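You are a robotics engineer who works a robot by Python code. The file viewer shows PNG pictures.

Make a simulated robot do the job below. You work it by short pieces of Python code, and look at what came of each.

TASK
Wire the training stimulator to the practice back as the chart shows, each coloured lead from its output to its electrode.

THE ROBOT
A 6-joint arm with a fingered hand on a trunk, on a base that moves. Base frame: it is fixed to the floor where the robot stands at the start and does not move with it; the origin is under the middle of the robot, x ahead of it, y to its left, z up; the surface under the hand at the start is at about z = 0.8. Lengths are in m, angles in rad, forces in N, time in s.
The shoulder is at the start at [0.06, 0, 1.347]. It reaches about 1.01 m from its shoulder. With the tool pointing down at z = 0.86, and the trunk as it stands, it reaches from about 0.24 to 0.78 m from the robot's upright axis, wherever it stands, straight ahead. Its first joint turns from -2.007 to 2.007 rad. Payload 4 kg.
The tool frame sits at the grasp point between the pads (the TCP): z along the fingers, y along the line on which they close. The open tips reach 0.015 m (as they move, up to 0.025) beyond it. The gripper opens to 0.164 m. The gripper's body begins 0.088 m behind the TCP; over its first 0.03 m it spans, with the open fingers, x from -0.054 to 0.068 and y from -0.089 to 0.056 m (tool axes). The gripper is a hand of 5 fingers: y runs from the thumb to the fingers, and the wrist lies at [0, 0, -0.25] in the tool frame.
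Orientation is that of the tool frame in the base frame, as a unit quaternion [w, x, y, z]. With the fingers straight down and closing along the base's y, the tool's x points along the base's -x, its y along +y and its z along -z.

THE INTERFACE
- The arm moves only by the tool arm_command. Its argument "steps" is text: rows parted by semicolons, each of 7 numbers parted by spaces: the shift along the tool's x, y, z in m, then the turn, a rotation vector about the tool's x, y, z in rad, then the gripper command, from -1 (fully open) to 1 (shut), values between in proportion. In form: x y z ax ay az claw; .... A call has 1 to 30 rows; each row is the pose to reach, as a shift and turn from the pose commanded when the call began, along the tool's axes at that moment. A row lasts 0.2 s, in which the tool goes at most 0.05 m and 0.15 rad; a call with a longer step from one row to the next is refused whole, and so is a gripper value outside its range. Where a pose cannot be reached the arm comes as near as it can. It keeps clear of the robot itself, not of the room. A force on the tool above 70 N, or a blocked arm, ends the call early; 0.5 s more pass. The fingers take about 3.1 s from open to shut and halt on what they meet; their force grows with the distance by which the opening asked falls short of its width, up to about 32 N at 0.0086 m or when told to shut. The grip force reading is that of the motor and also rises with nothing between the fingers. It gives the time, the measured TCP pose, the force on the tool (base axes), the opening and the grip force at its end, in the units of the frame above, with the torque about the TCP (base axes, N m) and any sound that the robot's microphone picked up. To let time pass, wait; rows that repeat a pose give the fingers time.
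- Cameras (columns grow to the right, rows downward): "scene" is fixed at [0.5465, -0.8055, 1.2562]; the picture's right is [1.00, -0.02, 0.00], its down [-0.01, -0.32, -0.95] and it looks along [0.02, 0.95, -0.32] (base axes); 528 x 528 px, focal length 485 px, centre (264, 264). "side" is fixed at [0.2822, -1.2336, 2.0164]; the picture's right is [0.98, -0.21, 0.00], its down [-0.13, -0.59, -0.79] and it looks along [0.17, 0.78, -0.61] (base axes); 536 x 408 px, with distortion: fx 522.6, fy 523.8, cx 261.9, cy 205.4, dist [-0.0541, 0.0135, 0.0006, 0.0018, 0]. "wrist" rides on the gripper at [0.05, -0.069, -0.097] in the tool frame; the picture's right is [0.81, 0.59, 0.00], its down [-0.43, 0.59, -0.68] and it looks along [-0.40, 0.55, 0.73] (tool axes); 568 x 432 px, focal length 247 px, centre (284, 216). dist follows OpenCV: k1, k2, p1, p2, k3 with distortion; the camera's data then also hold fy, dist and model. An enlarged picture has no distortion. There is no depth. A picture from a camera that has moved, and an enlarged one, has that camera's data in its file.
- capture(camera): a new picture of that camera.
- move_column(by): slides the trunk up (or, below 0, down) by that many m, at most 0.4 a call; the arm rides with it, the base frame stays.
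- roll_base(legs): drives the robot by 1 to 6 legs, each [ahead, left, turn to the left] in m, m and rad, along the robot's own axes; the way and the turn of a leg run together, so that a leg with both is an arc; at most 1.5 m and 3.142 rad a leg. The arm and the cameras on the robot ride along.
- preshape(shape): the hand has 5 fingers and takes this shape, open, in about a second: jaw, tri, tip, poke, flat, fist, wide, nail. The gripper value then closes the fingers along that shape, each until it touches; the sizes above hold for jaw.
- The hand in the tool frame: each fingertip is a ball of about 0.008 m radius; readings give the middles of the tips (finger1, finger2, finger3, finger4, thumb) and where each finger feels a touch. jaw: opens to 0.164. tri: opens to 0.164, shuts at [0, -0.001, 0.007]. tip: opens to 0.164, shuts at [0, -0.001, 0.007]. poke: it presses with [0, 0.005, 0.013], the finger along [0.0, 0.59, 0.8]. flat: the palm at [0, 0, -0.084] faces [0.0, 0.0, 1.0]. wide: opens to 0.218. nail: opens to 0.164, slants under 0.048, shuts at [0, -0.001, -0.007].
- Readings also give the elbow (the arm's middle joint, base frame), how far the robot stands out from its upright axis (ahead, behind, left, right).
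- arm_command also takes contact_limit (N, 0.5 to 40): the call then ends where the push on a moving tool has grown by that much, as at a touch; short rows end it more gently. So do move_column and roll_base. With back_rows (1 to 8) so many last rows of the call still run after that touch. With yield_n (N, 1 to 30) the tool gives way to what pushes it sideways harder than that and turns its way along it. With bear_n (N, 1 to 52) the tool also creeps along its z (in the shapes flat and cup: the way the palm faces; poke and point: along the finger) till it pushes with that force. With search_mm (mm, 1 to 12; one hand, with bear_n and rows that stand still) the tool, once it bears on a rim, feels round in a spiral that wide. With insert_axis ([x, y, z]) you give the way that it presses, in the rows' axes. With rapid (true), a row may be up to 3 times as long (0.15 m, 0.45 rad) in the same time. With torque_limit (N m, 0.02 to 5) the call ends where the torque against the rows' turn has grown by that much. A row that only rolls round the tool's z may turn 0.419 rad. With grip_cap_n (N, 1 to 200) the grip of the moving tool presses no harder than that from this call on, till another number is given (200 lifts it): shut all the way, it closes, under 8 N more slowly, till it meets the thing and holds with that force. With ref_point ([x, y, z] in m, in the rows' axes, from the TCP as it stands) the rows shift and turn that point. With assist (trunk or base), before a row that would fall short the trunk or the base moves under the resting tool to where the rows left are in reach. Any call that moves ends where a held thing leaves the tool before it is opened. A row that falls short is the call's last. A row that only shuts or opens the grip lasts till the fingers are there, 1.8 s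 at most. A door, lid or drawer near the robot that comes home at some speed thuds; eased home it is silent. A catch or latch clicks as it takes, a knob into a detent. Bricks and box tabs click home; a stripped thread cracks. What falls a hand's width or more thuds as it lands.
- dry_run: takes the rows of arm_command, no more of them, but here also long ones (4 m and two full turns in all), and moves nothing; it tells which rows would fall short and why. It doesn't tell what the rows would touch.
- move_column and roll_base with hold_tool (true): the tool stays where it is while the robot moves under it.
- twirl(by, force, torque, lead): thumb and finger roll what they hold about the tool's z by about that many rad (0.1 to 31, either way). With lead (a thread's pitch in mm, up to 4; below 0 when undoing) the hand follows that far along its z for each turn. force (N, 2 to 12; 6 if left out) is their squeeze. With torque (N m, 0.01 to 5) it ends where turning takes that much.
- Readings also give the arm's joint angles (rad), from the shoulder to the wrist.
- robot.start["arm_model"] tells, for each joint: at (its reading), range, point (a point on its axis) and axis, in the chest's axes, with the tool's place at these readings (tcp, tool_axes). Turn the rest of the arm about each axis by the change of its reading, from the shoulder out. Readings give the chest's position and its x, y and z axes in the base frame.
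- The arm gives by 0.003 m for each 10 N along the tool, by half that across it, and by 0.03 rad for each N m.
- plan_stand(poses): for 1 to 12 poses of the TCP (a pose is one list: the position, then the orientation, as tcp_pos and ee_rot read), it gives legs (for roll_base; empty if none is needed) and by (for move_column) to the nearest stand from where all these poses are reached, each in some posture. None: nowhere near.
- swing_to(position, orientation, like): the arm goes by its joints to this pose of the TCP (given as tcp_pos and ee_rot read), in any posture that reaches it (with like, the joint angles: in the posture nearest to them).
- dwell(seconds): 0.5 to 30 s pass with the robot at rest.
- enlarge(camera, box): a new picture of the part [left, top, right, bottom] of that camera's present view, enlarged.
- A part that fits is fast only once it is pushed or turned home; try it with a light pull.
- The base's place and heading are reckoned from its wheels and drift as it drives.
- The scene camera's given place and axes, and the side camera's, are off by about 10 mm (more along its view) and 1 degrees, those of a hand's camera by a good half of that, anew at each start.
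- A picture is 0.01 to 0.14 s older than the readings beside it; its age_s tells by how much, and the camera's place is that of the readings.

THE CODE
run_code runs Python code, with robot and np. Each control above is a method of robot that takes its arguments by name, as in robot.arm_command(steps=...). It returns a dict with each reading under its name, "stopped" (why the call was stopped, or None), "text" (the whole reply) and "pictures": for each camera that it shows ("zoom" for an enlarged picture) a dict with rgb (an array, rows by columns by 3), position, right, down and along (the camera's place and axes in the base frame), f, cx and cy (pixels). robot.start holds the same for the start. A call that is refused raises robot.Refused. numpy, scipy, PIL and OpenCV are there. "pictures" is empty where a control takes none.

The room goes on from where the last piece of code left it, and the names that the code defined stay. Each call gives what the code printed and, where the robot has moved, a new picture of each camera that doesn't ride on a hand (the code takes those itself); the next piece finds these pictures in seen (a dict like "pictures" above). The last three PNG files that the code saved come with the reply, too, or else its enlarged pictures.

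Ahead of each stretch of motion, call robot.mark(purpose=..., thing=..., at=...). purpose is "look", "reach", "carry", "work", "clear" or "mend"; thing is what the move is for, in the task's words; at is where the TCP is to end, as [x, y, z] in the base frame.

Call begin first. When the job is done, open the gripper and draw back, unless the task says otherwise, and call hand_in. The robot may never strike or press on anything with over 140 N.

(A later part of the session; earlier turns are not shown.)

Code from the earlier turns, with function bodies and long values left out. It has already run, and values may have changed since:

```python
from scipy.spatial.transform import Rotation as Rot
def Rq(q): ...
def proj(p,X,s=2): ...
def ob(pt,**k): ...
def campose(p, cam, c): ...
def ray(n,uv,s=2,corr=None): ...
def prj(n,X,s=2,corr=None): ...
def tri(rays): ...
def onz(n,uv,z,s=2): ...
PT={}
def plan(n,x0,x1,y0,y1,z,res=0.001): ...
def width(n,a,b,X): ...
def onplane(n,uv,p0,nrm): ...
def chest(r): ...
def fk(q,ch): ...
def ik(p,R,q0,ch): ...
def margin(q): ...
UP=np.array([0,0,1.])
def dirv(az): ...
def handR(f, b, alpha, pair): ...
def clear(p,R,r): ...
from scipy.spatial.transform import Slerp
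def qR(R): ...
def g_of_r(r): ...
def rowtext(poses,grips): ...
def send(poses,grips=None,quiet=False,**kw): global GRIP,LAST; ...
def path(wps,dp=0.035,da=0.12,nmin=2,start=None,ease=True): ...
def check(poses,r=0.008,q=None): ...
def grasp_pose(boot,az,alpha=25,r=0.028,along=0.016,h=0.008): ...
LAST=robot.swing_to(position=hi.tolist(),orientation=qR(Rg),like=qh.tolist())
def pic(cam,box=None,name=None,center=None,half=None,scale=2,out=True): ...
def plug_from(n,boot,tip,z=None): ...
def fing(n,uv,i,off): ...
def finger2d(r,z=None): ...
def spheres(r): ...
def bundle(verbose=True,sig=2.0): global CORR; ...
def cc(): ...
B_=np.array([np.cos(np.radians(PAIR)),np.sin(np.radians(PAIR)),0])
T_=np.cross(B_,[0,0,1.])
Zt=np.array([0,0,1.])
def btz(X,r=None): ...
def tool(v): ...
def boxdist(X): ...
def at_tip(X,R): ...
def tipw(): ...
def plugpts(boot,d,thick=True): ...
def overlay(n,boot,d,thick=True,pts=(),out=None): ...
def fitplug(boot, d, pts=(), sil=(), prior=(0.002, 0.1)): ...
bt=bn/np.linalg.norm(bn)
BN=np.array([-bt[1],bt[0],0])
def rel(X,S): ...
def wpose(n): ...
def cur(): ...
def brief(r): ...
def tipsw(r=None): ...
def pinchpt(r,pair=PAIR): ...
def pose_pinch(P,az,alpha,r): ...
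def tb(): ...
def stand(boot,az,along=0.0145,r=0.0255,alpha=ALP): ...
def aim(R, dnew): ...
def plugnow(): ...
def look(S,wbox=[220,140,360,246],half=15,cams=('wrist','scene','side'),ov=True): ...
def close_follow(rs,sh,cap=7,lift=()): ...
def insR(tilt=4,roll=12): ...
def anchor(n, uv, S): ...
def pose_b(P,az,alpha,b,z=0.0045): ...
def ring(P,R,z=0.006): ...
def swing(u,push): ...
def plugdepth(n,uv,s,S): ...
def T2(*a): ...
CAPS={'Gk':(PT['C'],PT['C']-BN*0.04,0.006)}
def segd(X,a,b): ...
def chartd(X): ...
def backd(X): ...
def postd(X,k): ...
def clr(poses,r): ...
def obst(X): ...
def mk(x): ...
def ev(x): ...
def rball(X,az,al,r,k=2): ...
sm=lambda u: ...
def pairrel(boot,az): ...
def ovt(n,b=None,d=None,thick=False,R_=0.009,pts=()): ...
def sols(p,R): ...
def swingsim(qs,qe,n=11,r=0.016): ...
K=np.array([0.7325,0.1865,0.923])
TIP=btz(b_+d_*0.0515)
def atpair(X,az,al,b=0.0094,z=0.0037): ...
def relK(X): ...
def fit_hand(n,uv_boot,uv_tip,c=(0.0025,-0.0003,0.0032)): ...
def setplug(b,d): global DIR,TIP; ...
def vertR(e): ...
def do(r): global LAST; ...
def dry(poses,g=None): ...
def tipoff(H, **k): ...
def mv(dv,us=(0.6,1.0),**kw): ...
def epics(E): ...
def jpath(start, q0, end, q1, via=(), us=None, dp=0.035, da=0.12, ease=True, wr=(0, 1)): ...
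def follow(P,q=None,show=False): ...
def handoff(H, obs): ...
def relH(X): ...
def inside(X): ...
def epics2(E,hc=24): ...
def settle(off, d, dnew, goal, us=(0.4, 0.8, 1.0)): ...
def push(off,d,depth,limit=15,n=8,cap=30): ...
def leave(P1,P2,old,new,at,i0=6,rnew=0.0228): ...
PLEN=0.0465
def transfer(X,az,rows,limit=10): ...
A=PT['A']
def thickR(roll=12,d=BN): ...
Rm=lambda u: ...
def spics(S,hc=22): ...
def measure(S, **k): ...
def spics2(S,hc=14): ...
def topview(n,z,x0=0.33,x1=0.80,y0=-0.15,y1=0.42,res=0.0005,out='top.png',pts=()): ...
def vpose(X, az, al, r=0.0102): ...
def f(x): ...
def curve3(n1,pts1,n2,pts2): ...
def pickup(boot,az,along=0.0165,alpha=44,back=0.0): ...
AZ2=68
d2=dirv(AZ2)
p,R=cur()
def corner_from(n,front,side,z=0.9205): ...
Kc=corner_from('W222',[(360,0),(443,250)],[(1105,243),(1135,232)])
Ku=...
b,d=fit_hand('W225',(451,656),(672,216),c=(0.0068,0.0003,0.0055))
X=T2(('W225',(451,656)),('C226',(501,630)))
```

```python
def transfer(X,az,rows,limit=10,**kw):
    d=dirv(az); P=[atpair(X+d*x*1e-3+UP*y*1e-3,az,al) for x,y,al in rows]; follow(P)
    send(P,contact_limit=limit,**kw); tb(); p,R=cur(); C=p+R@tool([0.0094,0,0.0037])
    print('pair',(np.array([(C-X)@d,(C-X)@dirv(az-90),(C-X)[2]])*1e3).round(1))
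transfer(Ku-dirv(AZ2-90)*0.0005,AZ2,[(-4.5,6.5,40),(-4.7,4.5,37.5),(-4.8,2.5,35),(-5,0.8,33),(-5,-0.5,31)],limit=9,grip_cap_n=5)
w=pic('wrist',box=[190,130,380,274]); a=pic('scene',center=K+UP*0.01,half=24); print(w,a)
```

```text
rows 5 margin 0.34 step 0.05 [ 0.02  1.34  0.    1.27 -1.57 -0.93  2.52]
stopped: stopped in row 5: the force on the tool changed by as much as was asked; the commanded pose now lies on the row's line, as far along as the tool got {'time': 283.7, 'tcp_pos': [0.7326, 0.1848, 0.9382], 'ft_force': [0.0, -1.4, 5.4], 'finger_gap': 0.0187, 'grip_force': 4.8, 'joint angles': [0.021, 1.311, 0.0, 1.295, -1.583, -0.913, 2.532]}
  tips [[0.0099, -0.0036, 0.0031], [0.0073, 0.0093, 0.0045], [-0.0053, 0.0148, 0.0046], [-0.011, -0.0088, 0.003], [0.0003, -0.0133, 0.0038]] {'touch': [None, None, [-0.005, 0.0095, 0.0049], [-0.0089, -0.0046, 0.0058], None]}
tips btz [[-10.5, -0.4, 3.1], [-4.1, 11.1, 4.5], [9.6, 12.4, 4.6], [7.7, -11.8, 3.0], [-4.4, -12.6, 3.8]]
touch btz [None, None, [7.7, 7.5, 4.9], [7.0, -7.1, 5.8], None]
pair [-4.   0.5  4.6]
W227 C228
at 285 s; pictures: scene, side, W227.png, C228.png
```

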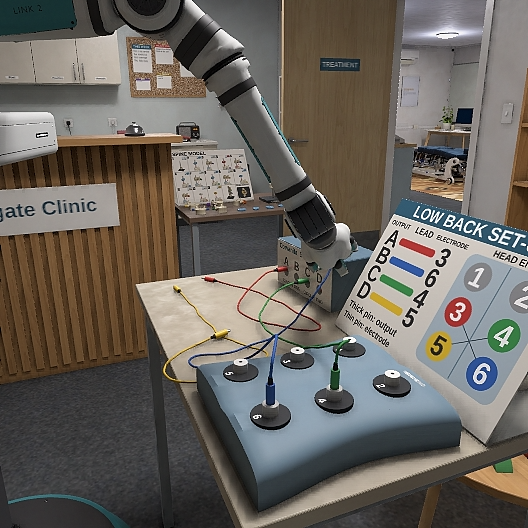

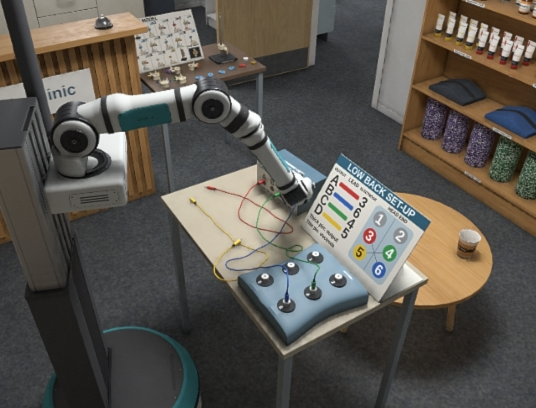

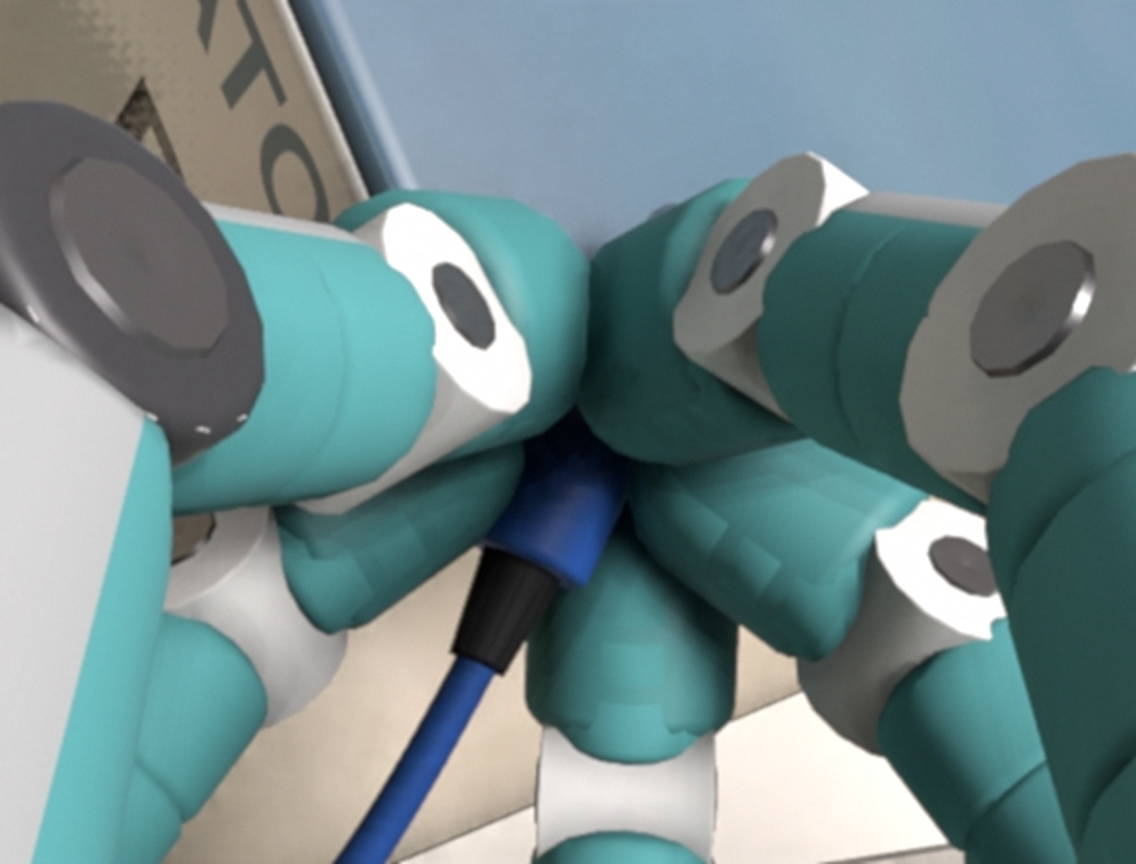

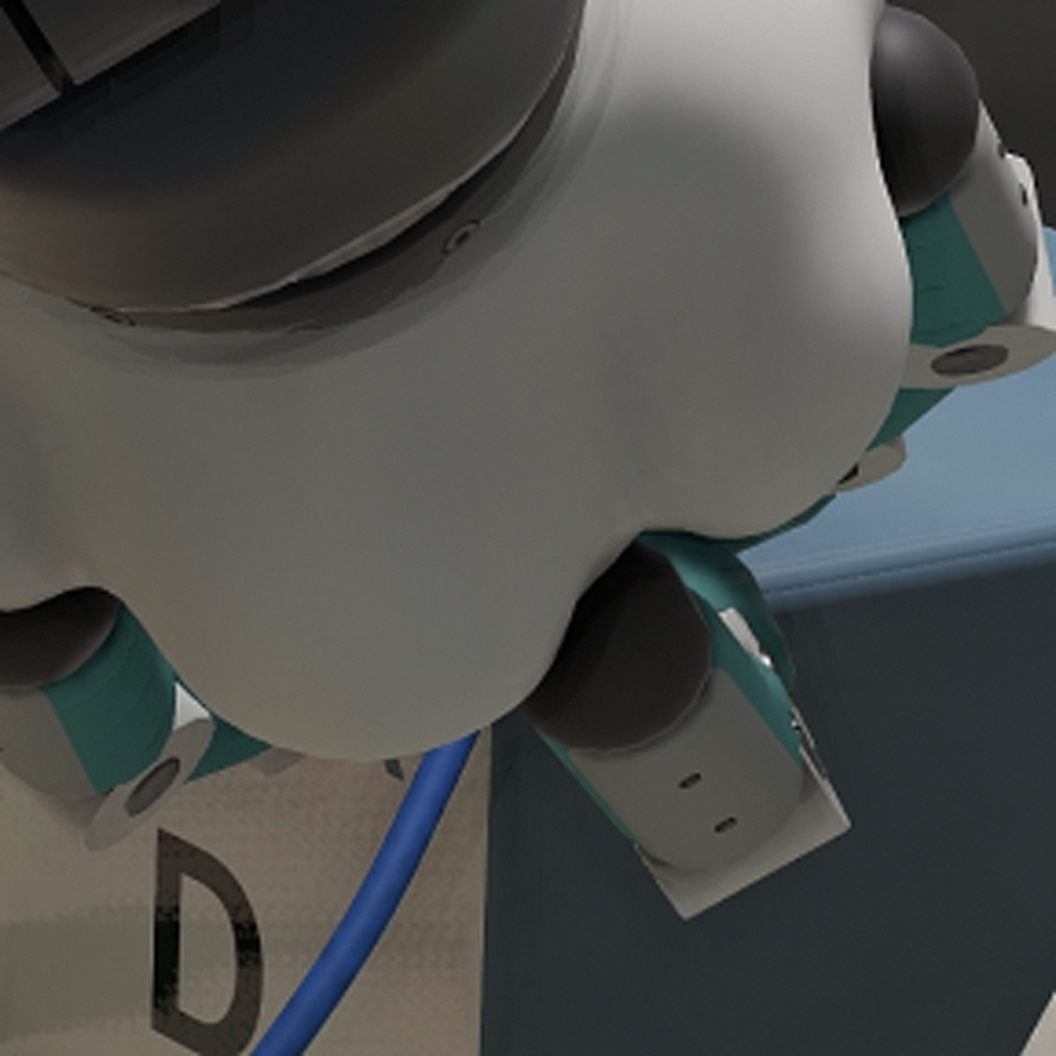

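```python
transfer(Ku+dirv(AZ2-90)*0.0012,AZ2,[(-5.5,4.8,31.5),(-6,3.2,31),(-6,1.5,30.5),(-6,0.3,30)],limit=7,grip_cap_n=5)
w=pic('wrist',box=[190,130,380,274]); print(w)
```

```text
rows 4 margin 0.47 step 0.02 [ 0.02  1.35  0.    1.26 -1.56 -0.94  2.51]
stopped: stopped in row 4: the force on the tool changed by as much as was asked; the commanded pose now lies on the row's line, as far along as the tool got {'time': 288.6, 'tcp_pos': [0.7315, 0.1832, 0.9381], 'ft_force': [-2.0, 0.1, 3.3], 'finger_gap': 0.0189, 'grip_force': 5.0, 'joint angles': [0.026, 1.318, 0.0, 1.29, -1.576, -0.93, 2.519]}
  tips [[0.0099, -0.0036, 0.0031], [0.0073, 0.0093, 0.0045], [-0.0061, 0.0139, 0.0048], [-0.0115, -0.009, 0.0036], [-0.0004, -0.0137, 0.0051]] {'touch': [None, None, [-0.005, 0.0088, 0.0044], [-0.0082, -0.0063, 0.0058], None]}
tips btz [[-10.5, -0.4, 3.1], [-4.1, 11.1, 4.5], [10.1, 11.3, 4.8], [8.2, -12.1, 3.6], [-3.9, -13.2, 5.1]]
touch btz [None, None, [7.5, 6.8, 4.4], [5.9, -8.5, 5.8], None]
pair [-5.2 -0.8  4.8]
W229
at 289 s; pictures: scene, side, W229.png
```

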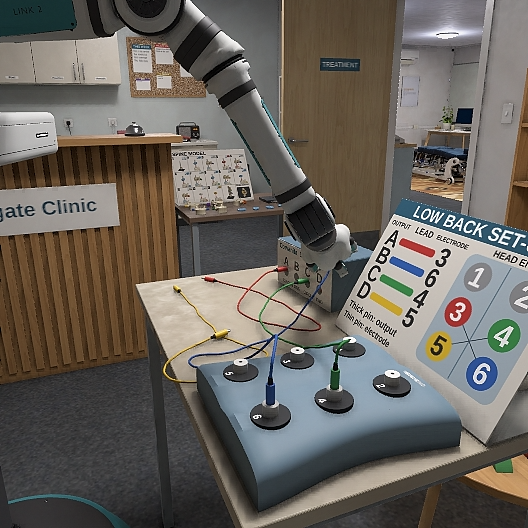

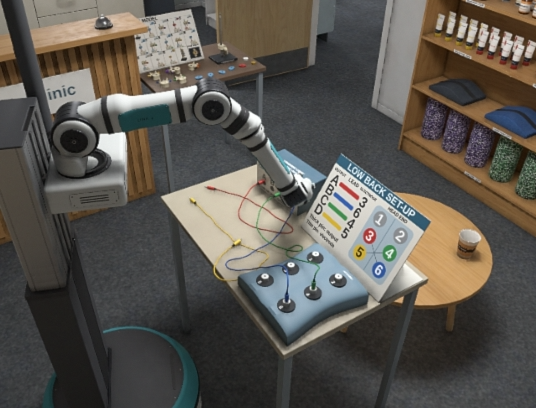

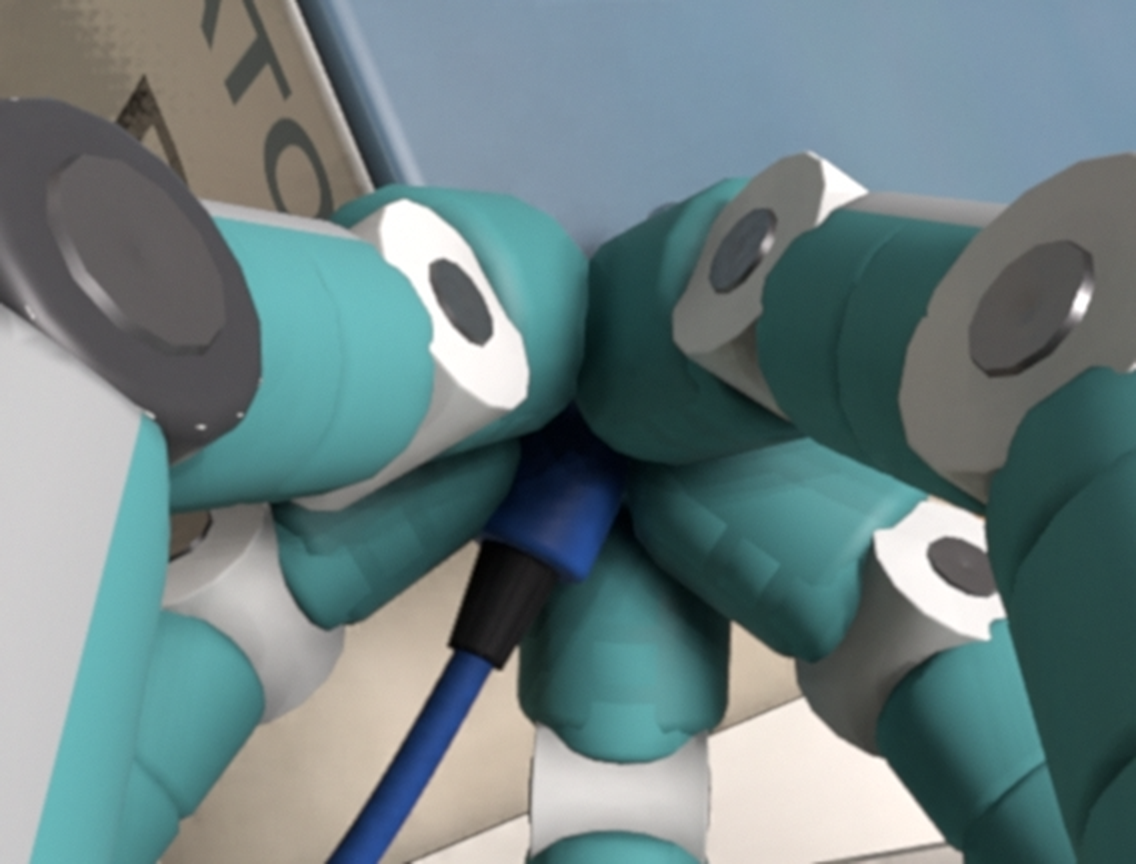

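```python
print(LAST['wrist_torque'],LAST['ft_force'])
rows=[];rhs=[]
for n,uvs in [('W222',[(360,0),(443,250)]),('W225',[(303,0),(376,200)]),('W227',[(287,0),(368,193)]),('W229',[(296,0),(373,190)])]:
    for uv in uvs:
        o,e=ray(n,uv); m=np.cross(e,bt); m/=np.linalg.norm(m); rows.append([m@BN,m[2]]); rhs.append(m@(o-K))
    print(n,'BN off at z=.9205',[round((onz(n,uv,0.9205)-K)@BN*1e3,1) for uv in uvs],np.round(rows[-1],2))
print(np.linalg.lstsq(np.array(rows),np.array(rhs),rcond=None)[0]*1e3)
for c in (0.0068,0.005,0.003):
    b,d=fit_hand('W229',(476,655),(665,212),c=(c,-0.0005,0.005)); print('  boot',relK(b),'tip',relK(b+d*PLEN),'el %.1f'%np.degrees(np.arcsin(d[2])))
print([relK(x).tolist() for x in tipsw()])
print(pic('wrist',box=[240,190,310,243]))
```

```text
[0.0, 0.04, 0.04] [-2.0, 0.1, 3.3]
W222 BN off at z=.9205 [np.float64(1.9), np.float64(1.7)] [-0.95 -0.31]
W225 BN off at z=.9205 [np.float64(0.3), np.float64(0.4)] [-0.93 -0.38]
W227 BN off at z=.9205 [np.float64(0.3), np.float64(0.3)] [-0.88 -0.48]
W229 BN off at z=.9205 [np.float64(1.1), np.float64(0.8)] [-0.87 -0.5 ]
[ 2.40874866 -5.838011  ]
res [-0.  -0.8  0.4 -0.4] boot [ 0.0165  0.0005 -0.0073] tip [-0.0131  0.0003  0.0286] grip at 0.0156
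  boot [-18.1   1.1   4.4] tip [27.8  3.1 11.2] el 8.4
res [-0.  -0.4  0.2 -0.2] boot [ 0.0154 -0.0002 -0.0085] tip [-0.0133  0.0001  0.0281] grip at 0.017
  boot [-18.5   0.4   6. ] tip [27.6  2.9 11.6] el 6.9
res [ 0.   0.1 -0.1  0.1] boot [ 0.0141 -0.0009 -0.0099] tip [-0.0136 -0.0002  0.0275] grip at 0.0185
  boot [-19.   -0.3   7.8] tip [27.2  2.6 12.1] el 5.4
[[4.8, 1.3, 22.1], [2.1, 12.7, 15.9], [-5.0, 12.6, 3.6], [-3.9, -10.8, 5.9], [3.6, -11.5, 15.4]]
W230
at 291 s; pictures: W230.png
```

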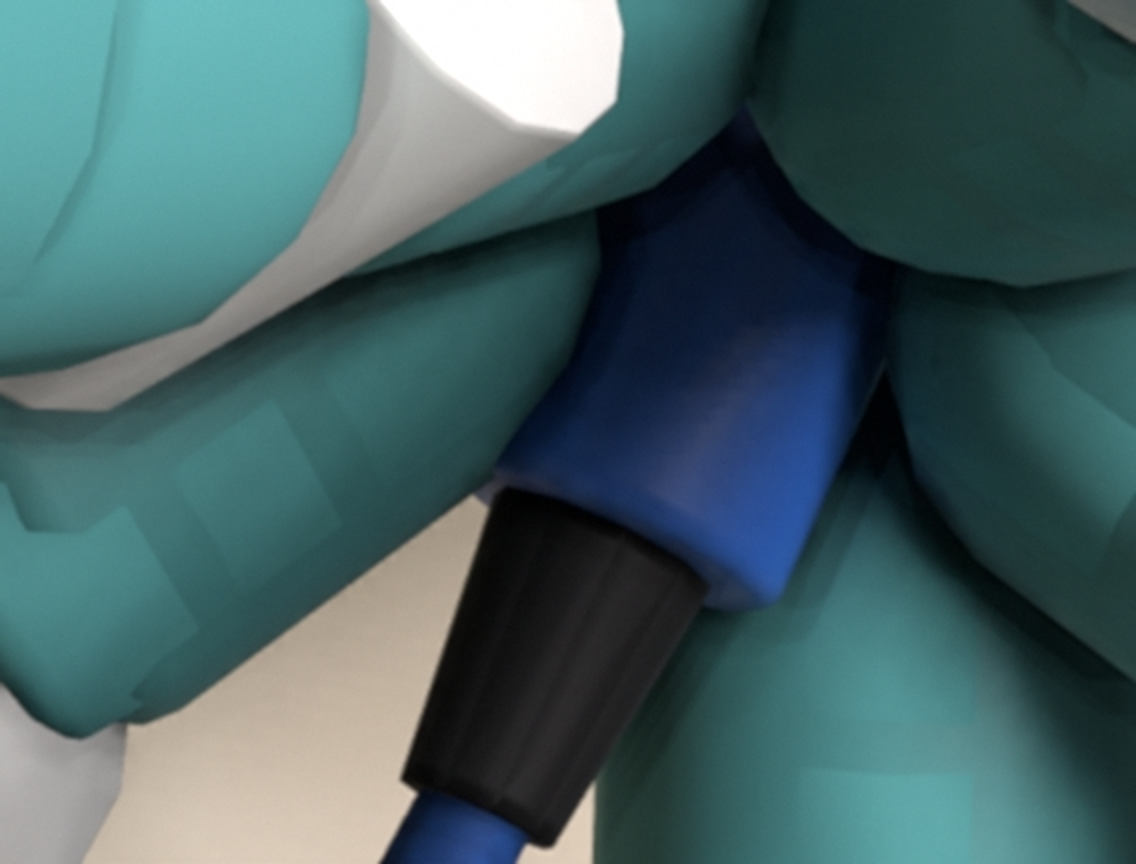

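```python
p,R=cur(); send([(p,R)],[1.0],grip_cap_n=16); tb()
w=pic('wrist',box=[190,130,380,274]); print(w)
```

```text
stopped: None {'time': 293.9, 'tcp_pos': [0.7311, 0.1833, 0.9377], 'ft_force': [-0.7, 0.2, 1.1], 'finger_gap': 0.019, 'grip_force': 16.1, 'joint angles': [0.026, 1.318, 0.0, 1.293, -1.574, -0.93, 2.515]}
  tips [[0.0079, -0.0039, 0.0016], [0.0043, 0.0071, 0.0018], [-0.0055, 0.0126, 0.0042], [-0.0109, -0.0078, 0.0029], [0.0001, -0.0113, 0.0025]] {'mean force': [-1.0, -0.46, 2.6], 'touch': [None, None, [-0.0038, 0.0095, 0.0036], [-0.0074, -0.0056, 0.0038], None]}
tips btz [[-8.7, -1.3, 1.6], [-1.9, 8.1, 1.8], [9.1, 10.3, 4.2], [8.0, -10.8, 2.9], [-3.6, -10.7, 2.5]]
touch btz [None, None, [6.5, 7.9, 3.6], [5.3, -7.6, 3.8], None]
W231
at 294 s; pictures: scene, side, W231.png
```

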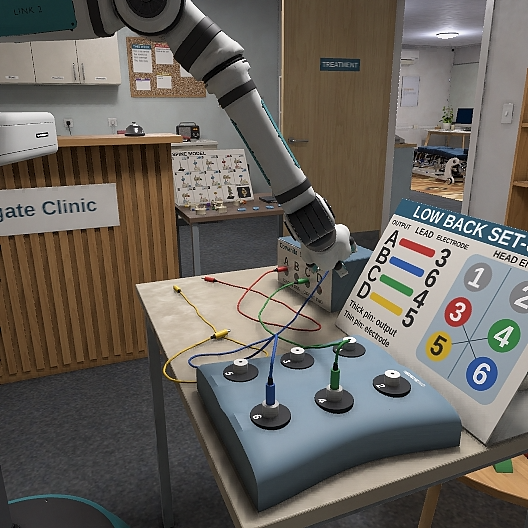

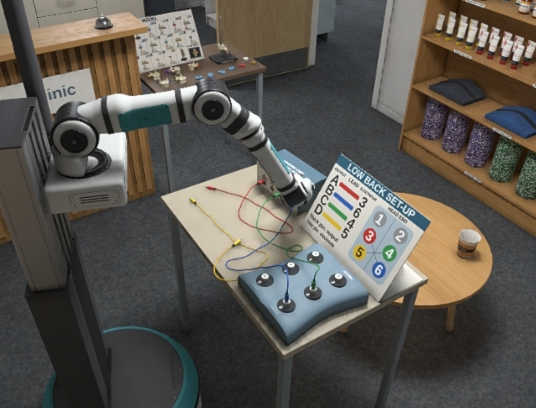

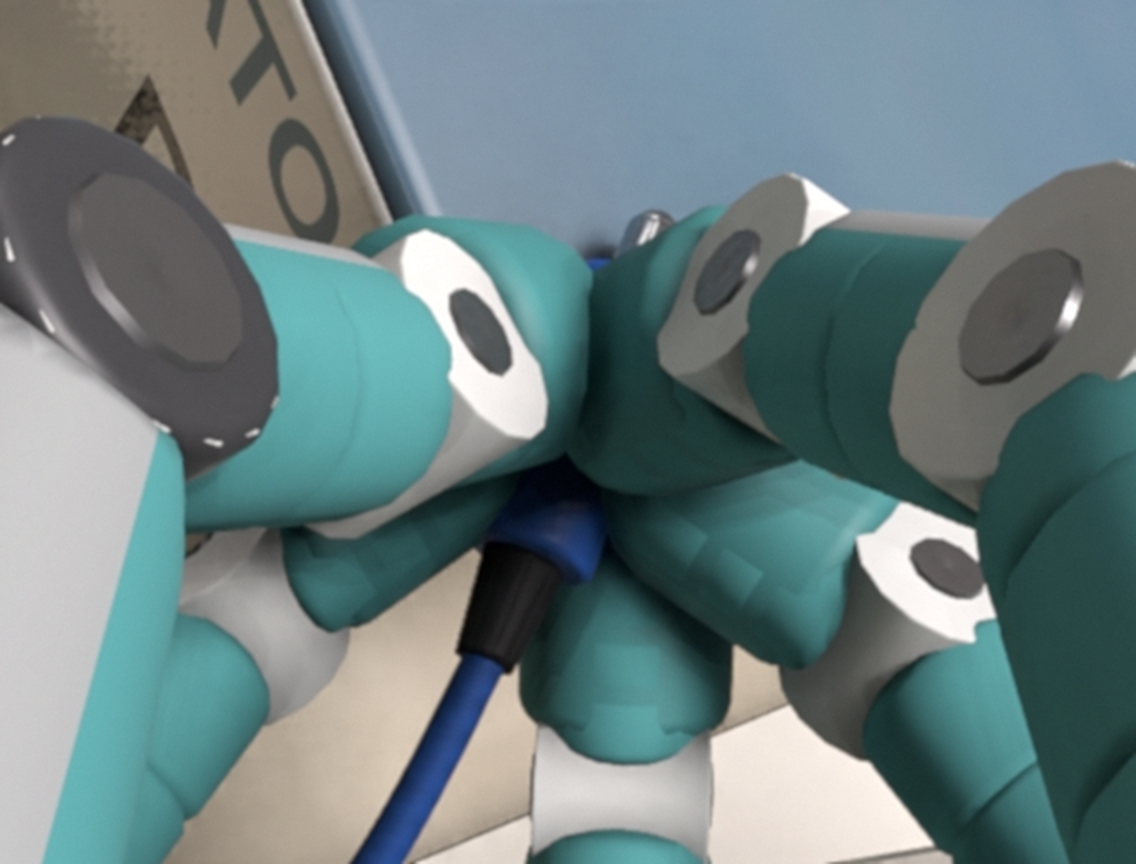

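```python
def fit_range(n,ub,ut):
    o,e0=ray(n,ub); _,e1=ray(n,ut); T=np.array(LAST['fingertips'])@np.stack([B_,T_,Zt],1)
    for s0 in np.arange(0.116,0.134,0.002):
        a=o+e0*s0; w=(a-o)@e1; s1=w+np.sqrt(PLEN**2-(s0**2-w**2)); b=o+e1*s1; A_,B2=btz(a),btz(b); d=(B2-A_)/PLEN
        dist=np.linalg.norm(np.cross(T-A_,d),axis=1); u=(0.0035-A_[2])/d[2]
        print('%.3f'%s0,'boot',(A_*1e3).round(1),'at z3.5',((A_+d*u)*1e3).round(1)[:2],'alpha %.0f'%np.degrees(np.arctan2(-d[0],d[2])),'tip dists',(dist*1e3).round(1),'z relK',relK(a)[2],relK(b)[2])
fit_range('W231',(486,659),(653,222))
print(pic('wrist',box=[240,190,310,243]),pic('scene',center=K+UP*0.0,half=30))
```

```text
0.116 boot [  5.6  -5.1 -18.9] at z3.5 [-4.8 -3.5] alpha 25 tip dists [ 4.9 11.9 19.2 13.2  7.1] z relK 19.2 14.2
0.118 boot [  6.9  -4.4 -17.5] at z3.5 [-3.4 -3. ] alpha 26 tip dists [ 5.9 11.2 17.8 12.4  7.6] z relK 17.4 13.3
0.120 boot [  8.1  -3.6 -16.2] at z3.5 [-2.  -2.5] alpha 27 tip dists [ 6.9 10.7 16.5 11.7  8.4] z relK 15.6 12.4
0.122 boot [  9.4  -2.8 -14.8] at z3.5 [-0.5 -2. ] alpha 28 tip dists [ 8.1 10.3 15.2 11.2  9.3] z relK 13.9 11.6
0.124 boot [ 10.6  -2.  -13.5] at z3.5 [ 1.  -1.4] alpha 30 tip dists [ 9.4 10.1 14.  10.9 10.3] z relK 12.1 10.8
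0.126 boot [ 11.9  -1.3 -12.1] at z3.5 [ 2.6 -0.9] alpha 31 tip dists [10.7 10.1 12.7 10.7 11.4] z relK 10.3 10.0
0.128 boot [ 13.1  -0.5 -10.8] at z3.5 [ 4.2 -0.3] alpha 32 tip dists [12.  10.3 11.5 10.8 12.6] z relK 8.5 9.3
0.130 boot [14.4  0.3 -9.4] at z3.5 [5.9 0.3] alpha 33 tip dists [13.3 10.7 10.5 11.2 13.9] z relK 6.8 8.6
0.132 boot [15.6  1.1 -8.1] at z3.5 [7.6 0.9] alpha 35 tip dists [14.6 11.3  9.5 11.7 15.1] z relK 5.0 8.0
W232 C233
at 294 s; pictures: W232.png, C233.png
```

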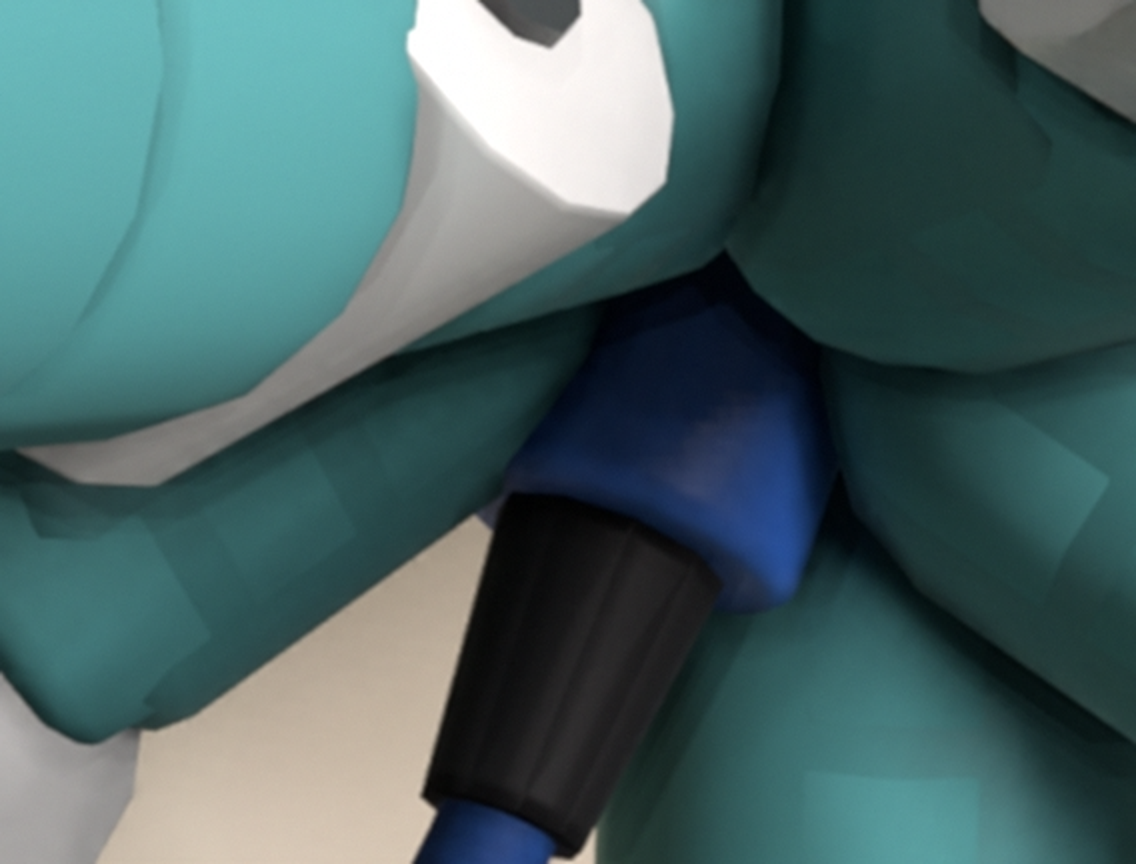

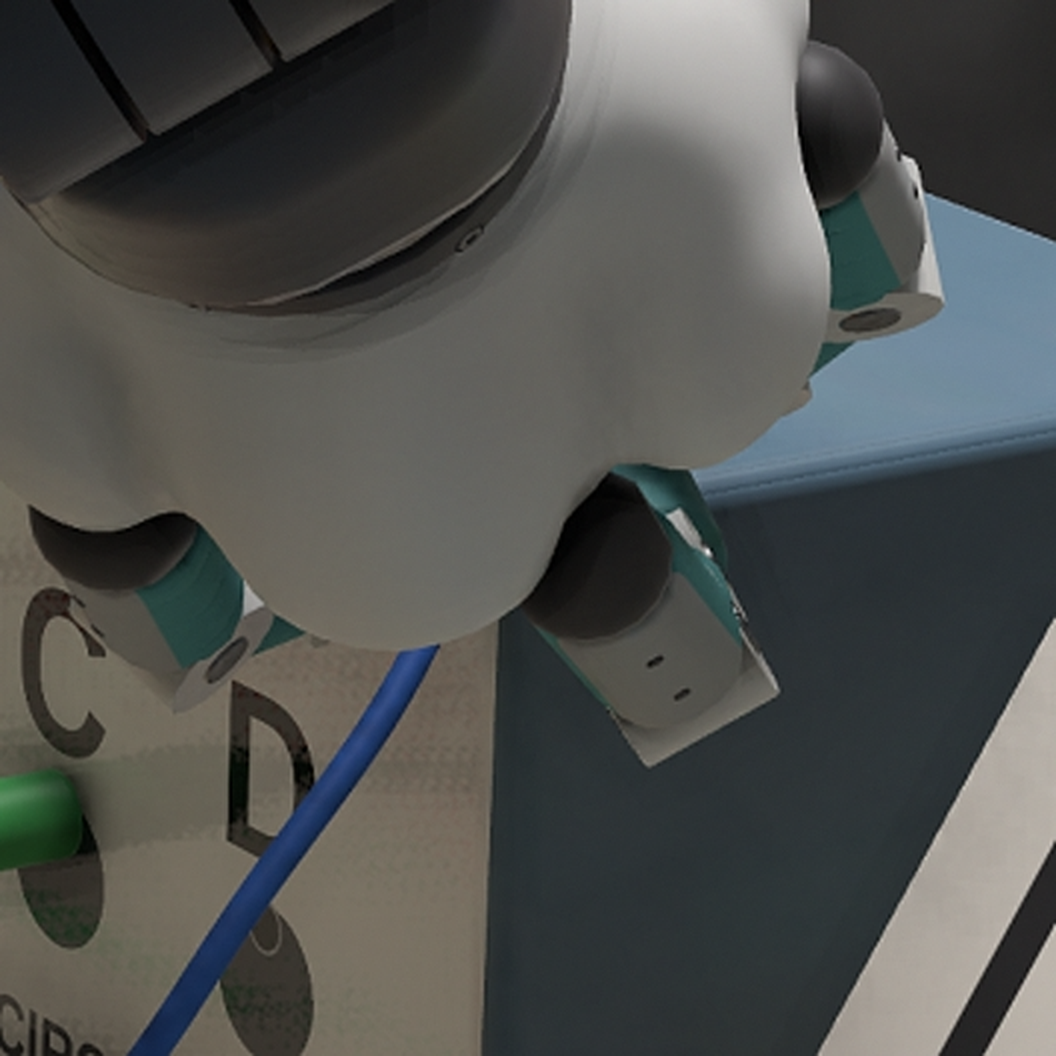

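```python
p,R=cur(); send([(p,R),(p+UP*0.003,R)],1.0,grip_cap_n=30); tb()
w=pic('wrist',box=[190,130,380,274]); print(w)
```

```text
stopped: None {'time': 294.8, 'tcp_pos': [0.7326, 0.1838, 0.9388], 'ft_force': [0.6, 0.5, -0.8], 'finger_gap': 0.0186, 'grip_force': 30.1, 'joint angles': [0.024, 1.311, 0.0, 1.297, -1.574, -0.929, 2.517]}
  tips [[0.0072, -0.0026, 0.0012], [0.0055, 0.0067, 0.0019], [-0.0036, 0.0129, 0.0039], [-0.0095, -0.0083, 0.0029], [0.0003, -0.0099, 0.0033]] {'touch': [None, None, [-0.0029, 0.0094, 0.0027], [-0.007, -0.0055, 0.003], None]}
tips btz [[-7.7, -0.2, 1.2], [-3.2, 8.1, 1.9], [7.4, 11.2, 3.9], [6.5, -10.8, 2.9], [-3.3, -9.3, 3.3]]
touch btz [None, None, [5.7, 8.0, 2.7], [5.0, -7.4, 3.0], None]
W234
at 295 s; pictures: scene, side, W234.png
```

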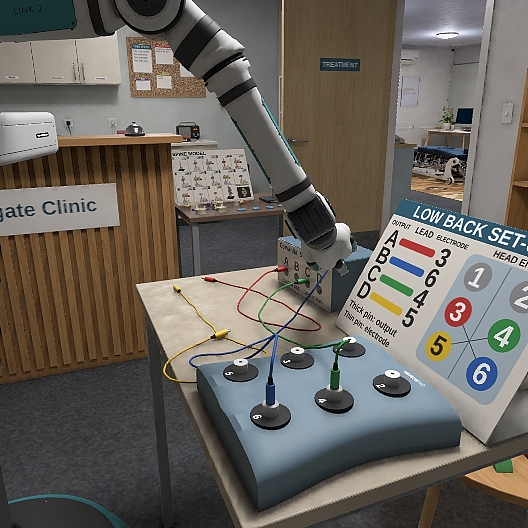

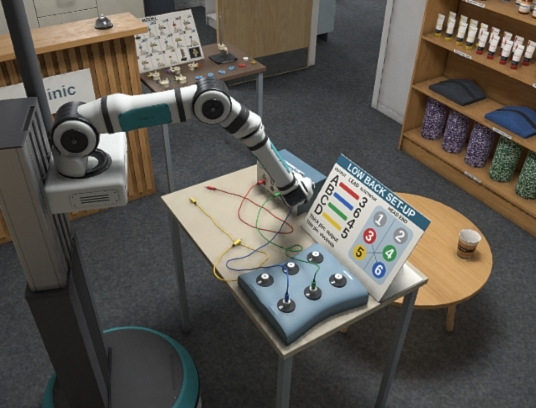

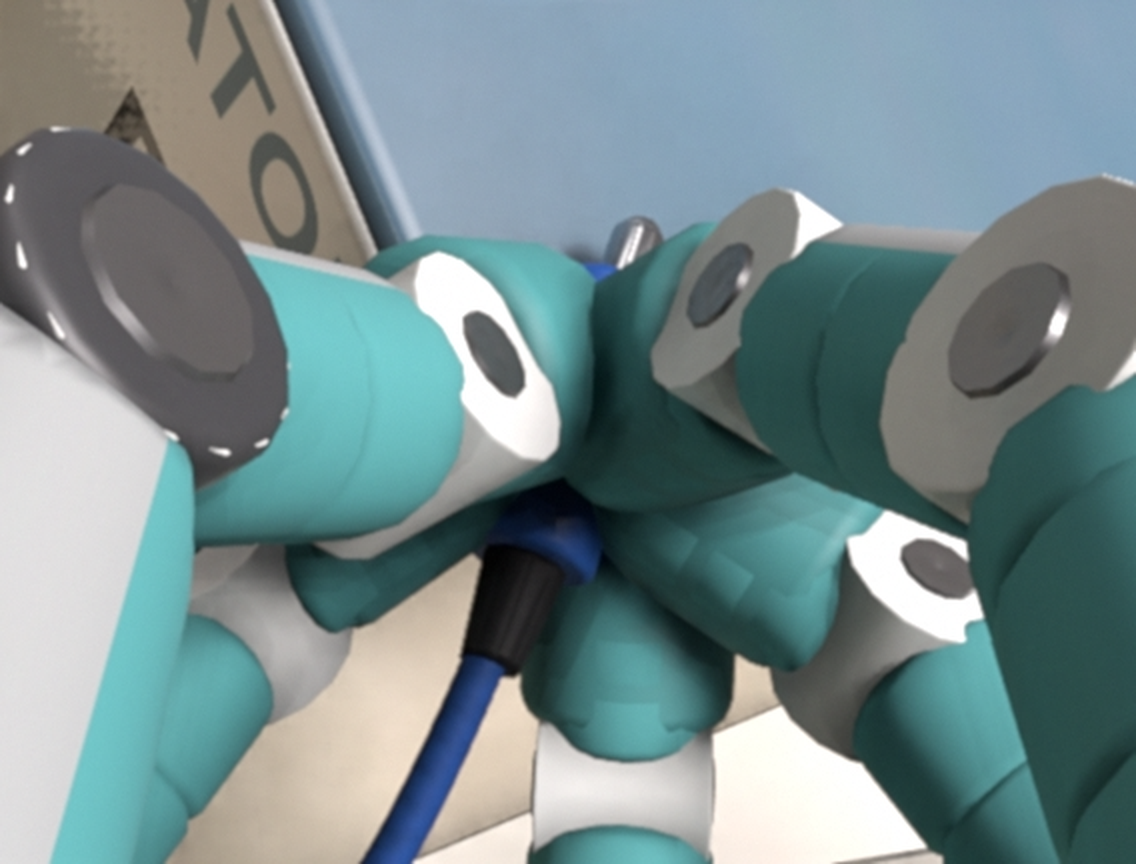

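```python
b,d=fit_hand('W234',(488,662),(640,224),c=(0.0033,-0.0003,0.0035)); setplug(b,d)
SB=PT['B']
CAPS['rc']=(A-BN*0.04,A-BN*0.075-UP*0.012,0.002)
p,R=cur(); Rf=thickR(roll=9)
sl=Slerp([0,1],Rot.from_matrix([R,Rf])); Rm=lambda u: sl(u).as_matrix()
W=[(p+UP*0.009-d2*0.003,R),at_tip(K-bt*0.045-BN*0.004+UP*0.022,Rm(0.35)),at_tip(SB-BN*0.026+bt*0.03+UP*0.062,Rm(0.8)),at_tip(SB-BN*0.026+bt*0.003+UP*0.022,Rf),at_tip(SB-BN*0.018+UP*0.002,Rf)]
P=path(W,dp=0.024,da=0.10); follow(P); clr(P,0.011)
print([round(boxdist(np.array([p+R@tool(TIP)]))[0]*1e3) for p,R in P])
q=at_tip(SB+BN*0.0085,Rf); clr([q],0.011); clr([(q[0]-BN*0.012,q[1])],0.027)
```

```text
res [ 0.   0.5 -0.2  0.2] boot [ 0.0123 -0.0008 -0.0119] tip [-0.0107 -0.0009  0.0285] grip at 0.0178
TIP [-0.0107 -0.0009  0.0285] DIR [-0.495 -0.002  0.869] alpha 29.7
rows 11 margin 0.42 step 0.25 [-0.56  1.36  0.    1.71  0.22 -0.99  1.68]
{'box': (np.float64(7.9), 0), 'Gk': (np.float64(22.0), 10), 'Rk': (np.float64(18.3), 10), 'g0': (np.float64(20.0), 10), 'g1': (np.float64(20.0), 10), 'rc': (np.float64(21.0), 10)}
[21, 21, 21, 21, 21, 23, 26, 28, 27, 23, 19]
{'box': (np.float64(2.8), 0), 'Gk': (np.float64(15.9), 0), 'Rk': (np.float64(11.6), 0), 'g0': (np.float64(14.2), 0), 'g1': (np.float64(20.0), 0), 'rc': (np.float64(16.1), 0)}
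{'box': (np.float64(8.4), 0), 'table': (np.float64(20.6), 0), 'Gk': (np.float64(12.1), 0), 'Rk': (np.float64(2.1), 0), 'g0': (np.float64(2.6), 0), 'g1': (np.float64(2.6), 0), 'rc': (np.float64(7.0), 0)}
at 295 s; pictures: none, as the robot has not moved
```

```python
P=path(W,dp=0.02,da=0.09)
robot.mark(purpose='carry',thing='blue lead, thick plug to output B',at=P[-1][0].round(3).tolist())
send(P,1.0); tb()
def spics(S,hc=22):
    w=pic('wrist',box=[190,110,400,270]); a=pic('scene',center=S-BN*0.025,half=hc); s=pic('side',center=S-BN*0.025,half=18); print(w,a,s)
    for n in (w,a,s): print(n,'tip',prj(n,tipw()).round(0),'boot',prj(n,plugnow()[0]).round(0),'hole',prj(n,S).round(0))
spics(SB)
```

```text
stopped: None {'time': 297.6, 'tcp_pos': [0.6214, 0.2971, 0.8578], 'ft_force': [-0.7, 0.2, -0.8], 'finger_gap': 0.0186, 'grip_force': 29.4, 'joint angles': [-0.553, 1.354, 0.0, 1.723, 0.204, -0.993, 1.688]}
  tips [[0.0056, -0.0021, 0.001], [0.0055, 0.0067, 0.0019], [-0.0036, 0.0129, 0.0039], [-0.0095, -0.0083, 0.0029], [0.0003, -0.0099, 0.0033]] {'touch': [None, None, [-0.0039, 0.0089, 0.0029], [-0.0065, -0.0061, 0.0028], None]}
tips btz [[-6.0, -0.3, 1.0], [-3.2, 8.1, 1.9], [7.4, 11.2, 3.9], [6.5, -10.8, 2.9], [-3.3, -9.3, 3.3]]
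touch btz [None, None, [6.5, 7.3, 2.9], [4.3, -7.8, 2.8], None]
W235 C236 S237
W235 tip [579. 309.] boot [442. 704.] hole [633. 152.]
C236 tip [568. 536.] boot [170. 606.] hole [732. 485.]
S237 tip [573. 407.] boot [282. 535.] hole [692. 335.]
at 298 s; pictures: scene, side, W235.png, C236.png, S237.png
```

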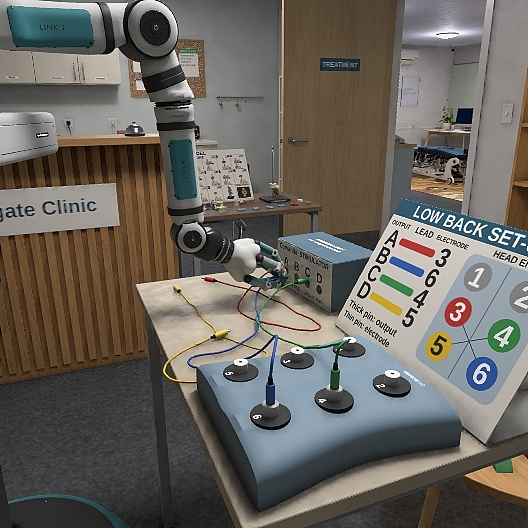

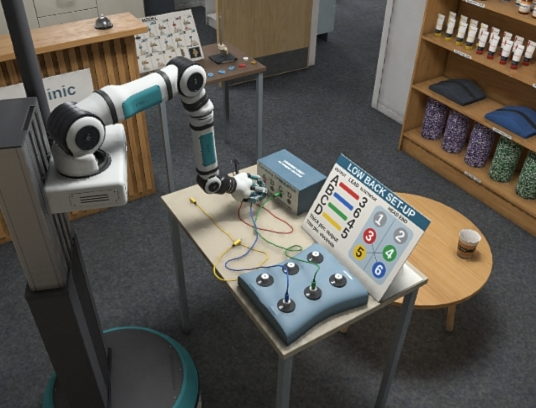

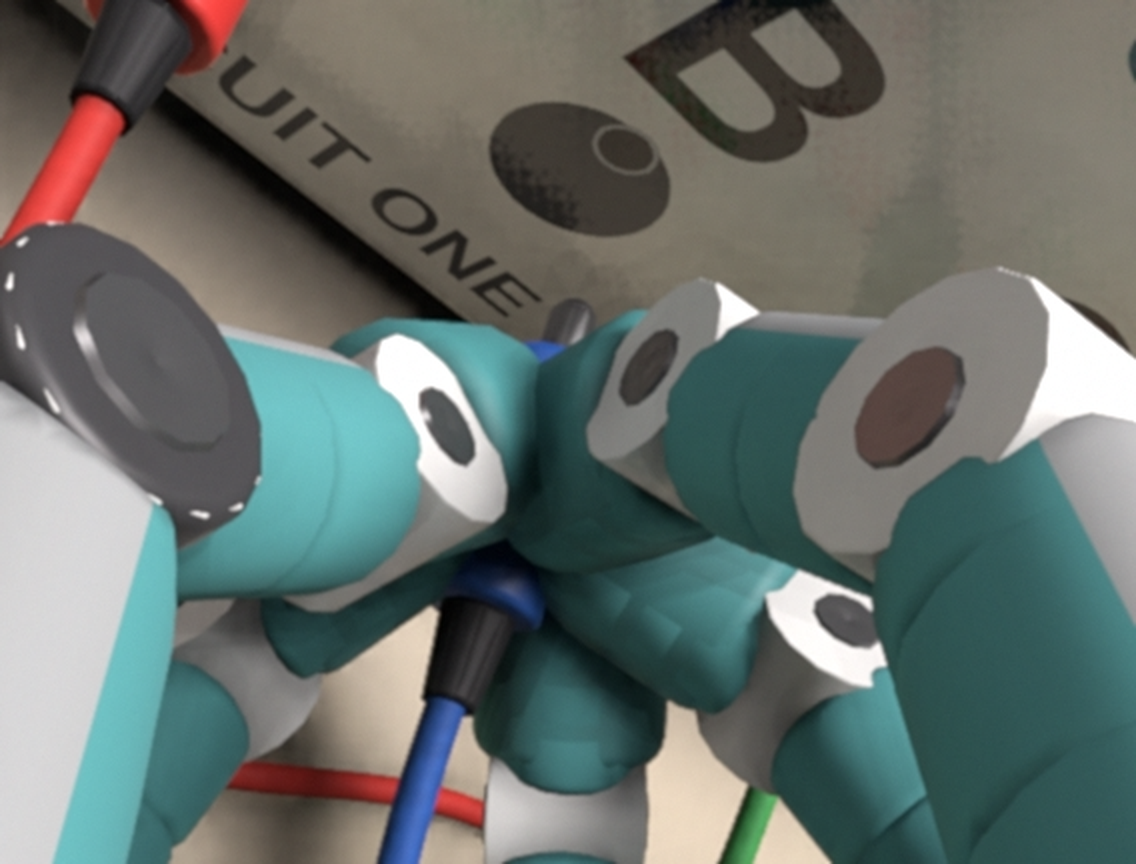

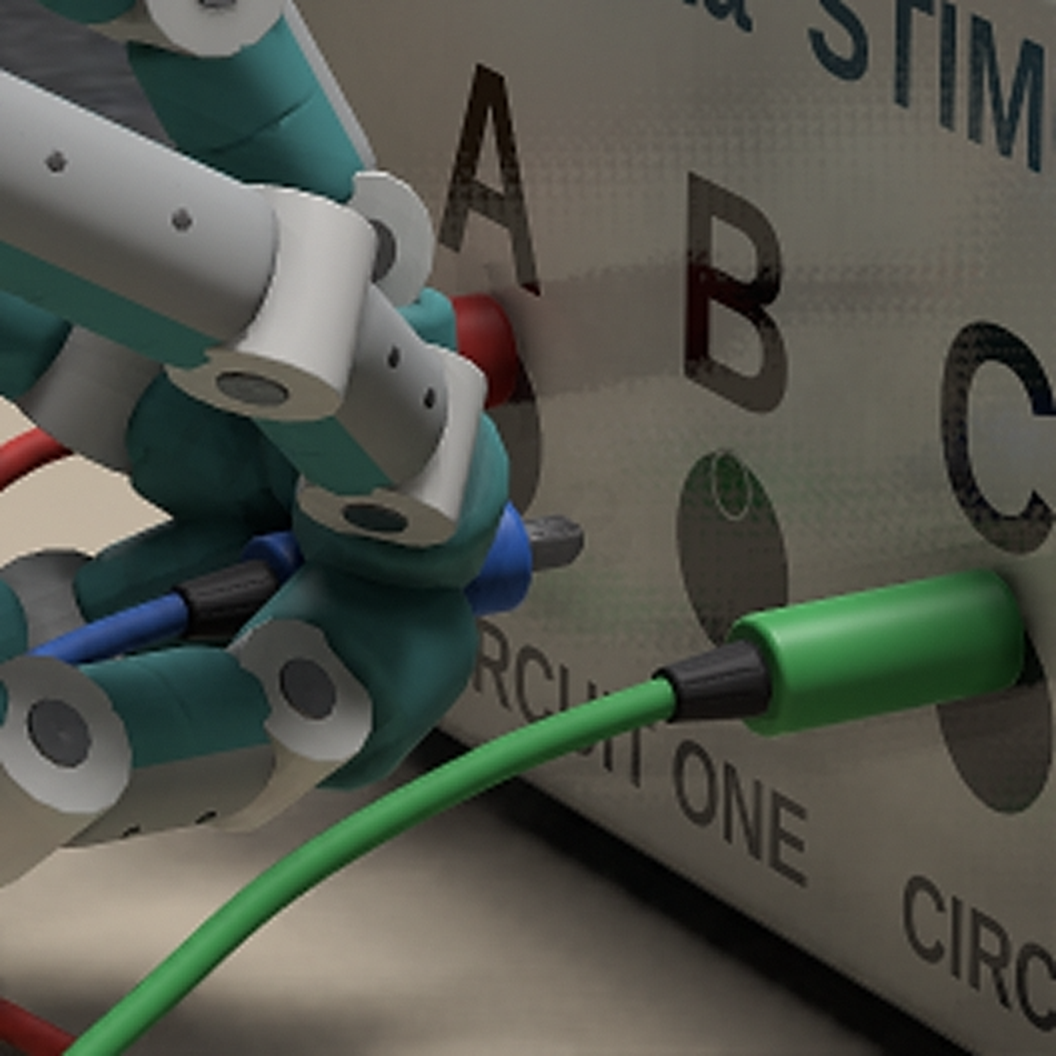

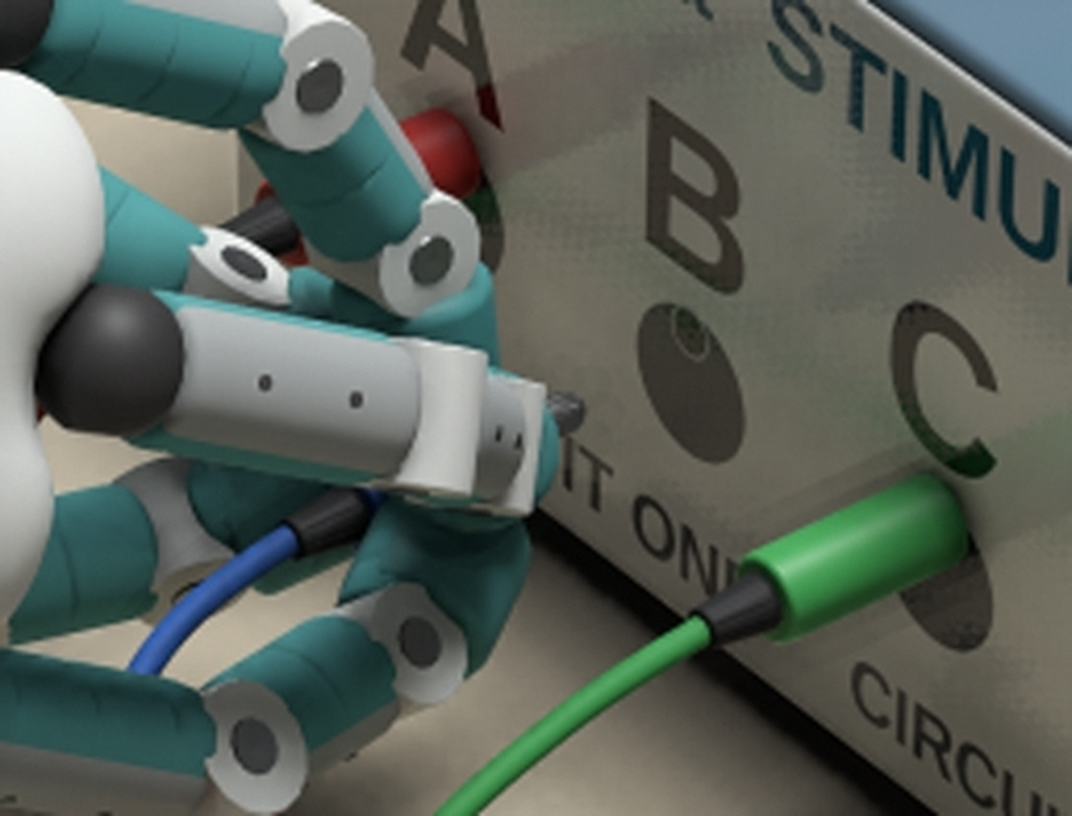

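```python
off,d=measure(SB,W235=((626,150),(576,306),(444,702)),C236=((731,486),(583,537),(180,615)),S237=((690,334),(584,406),(291,540)))
settle(off,d,BN,-BN*0.0028,us=(0.3,0.65,0.9,1.0,1.0)); tb()
def spics2(S,hc=14):
    w=pic('wrist',box=[250,135,345,207]); a=pic('scene',center=S-BN*0.015,half=hc); s=pic('side',center=S-BN*0.008,half=12); print(w,a,s)
    for n in (w,a,s): print(n,'tip',prj(n,tipw()).round(0),'hole',prj(n,S).round(0))
spics2(SB)
```

```text
anchor [ 0.3 -0.5  0.5]
anchor [0.1 0.  0.1]
anchor [ 0.3 -0.1 -0.1]
W235 tip res [ 3. -3.] boot res [-0.  0.]
C236 tip res [-1.  2.] boot res [ 1. -1.]
S237 tip res [-2.  1.] boot res [-0.  0.]
TIP [-0.0107 -0.0008  0.0299] DIR [-0.501 -0.012  0.865] alpha 30.1
len 0.0471 off [-16.28 -10.28  -1.92] BN,bt,z [-19.13   2.2   -1.92] az 26.5 el -0.1
stopped: None {'time': 298.8, 'tcp_pos': [0.6345, 0.3054, 0.8624], 'ft_force': [0.1, 0.1, -0.3], 'finger_gap': 0.0186, 'grip_force': 29.8, 'joint angles': [-0.559, 1.356, 0.0, 1.679, 0.229, -0.958, 1.677]}
  tips [[0.0056, -0.0021, 0.001], [0.0055, 0.0067, 0.0019], [-0.0036, 0.0129, 0.0039], [-0.0095, -0.0083, 0.0029], [0.0003, -0.0099, 0.0033]] {'touch': [None, None, [-0.0034, 0.0092, 0.003], [-0.0066, -0.0057, 0.0032], None]}
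tips btz [[-6.0, -0.3, 1.0], [-3.2, 8.1, 1.9], [7.4, 11.2, 3.9], [6.5, -10.8, 2.9], [-3.3, -9.3, 3.3]]
touch btz [None, None, [6.1, 7.7, 3.0], [4.5, -7.5, 3.2], None]
W238 C239 S240
W238 tip [563. 374.] hole [568. 354.]
C239 tip [678. 492.] hole [704. 503.]
S240 tip [559. 376.] hole [575. 379.]
at 299 s; pictures: scene, side, W238.png, C239.png, S240.png
```

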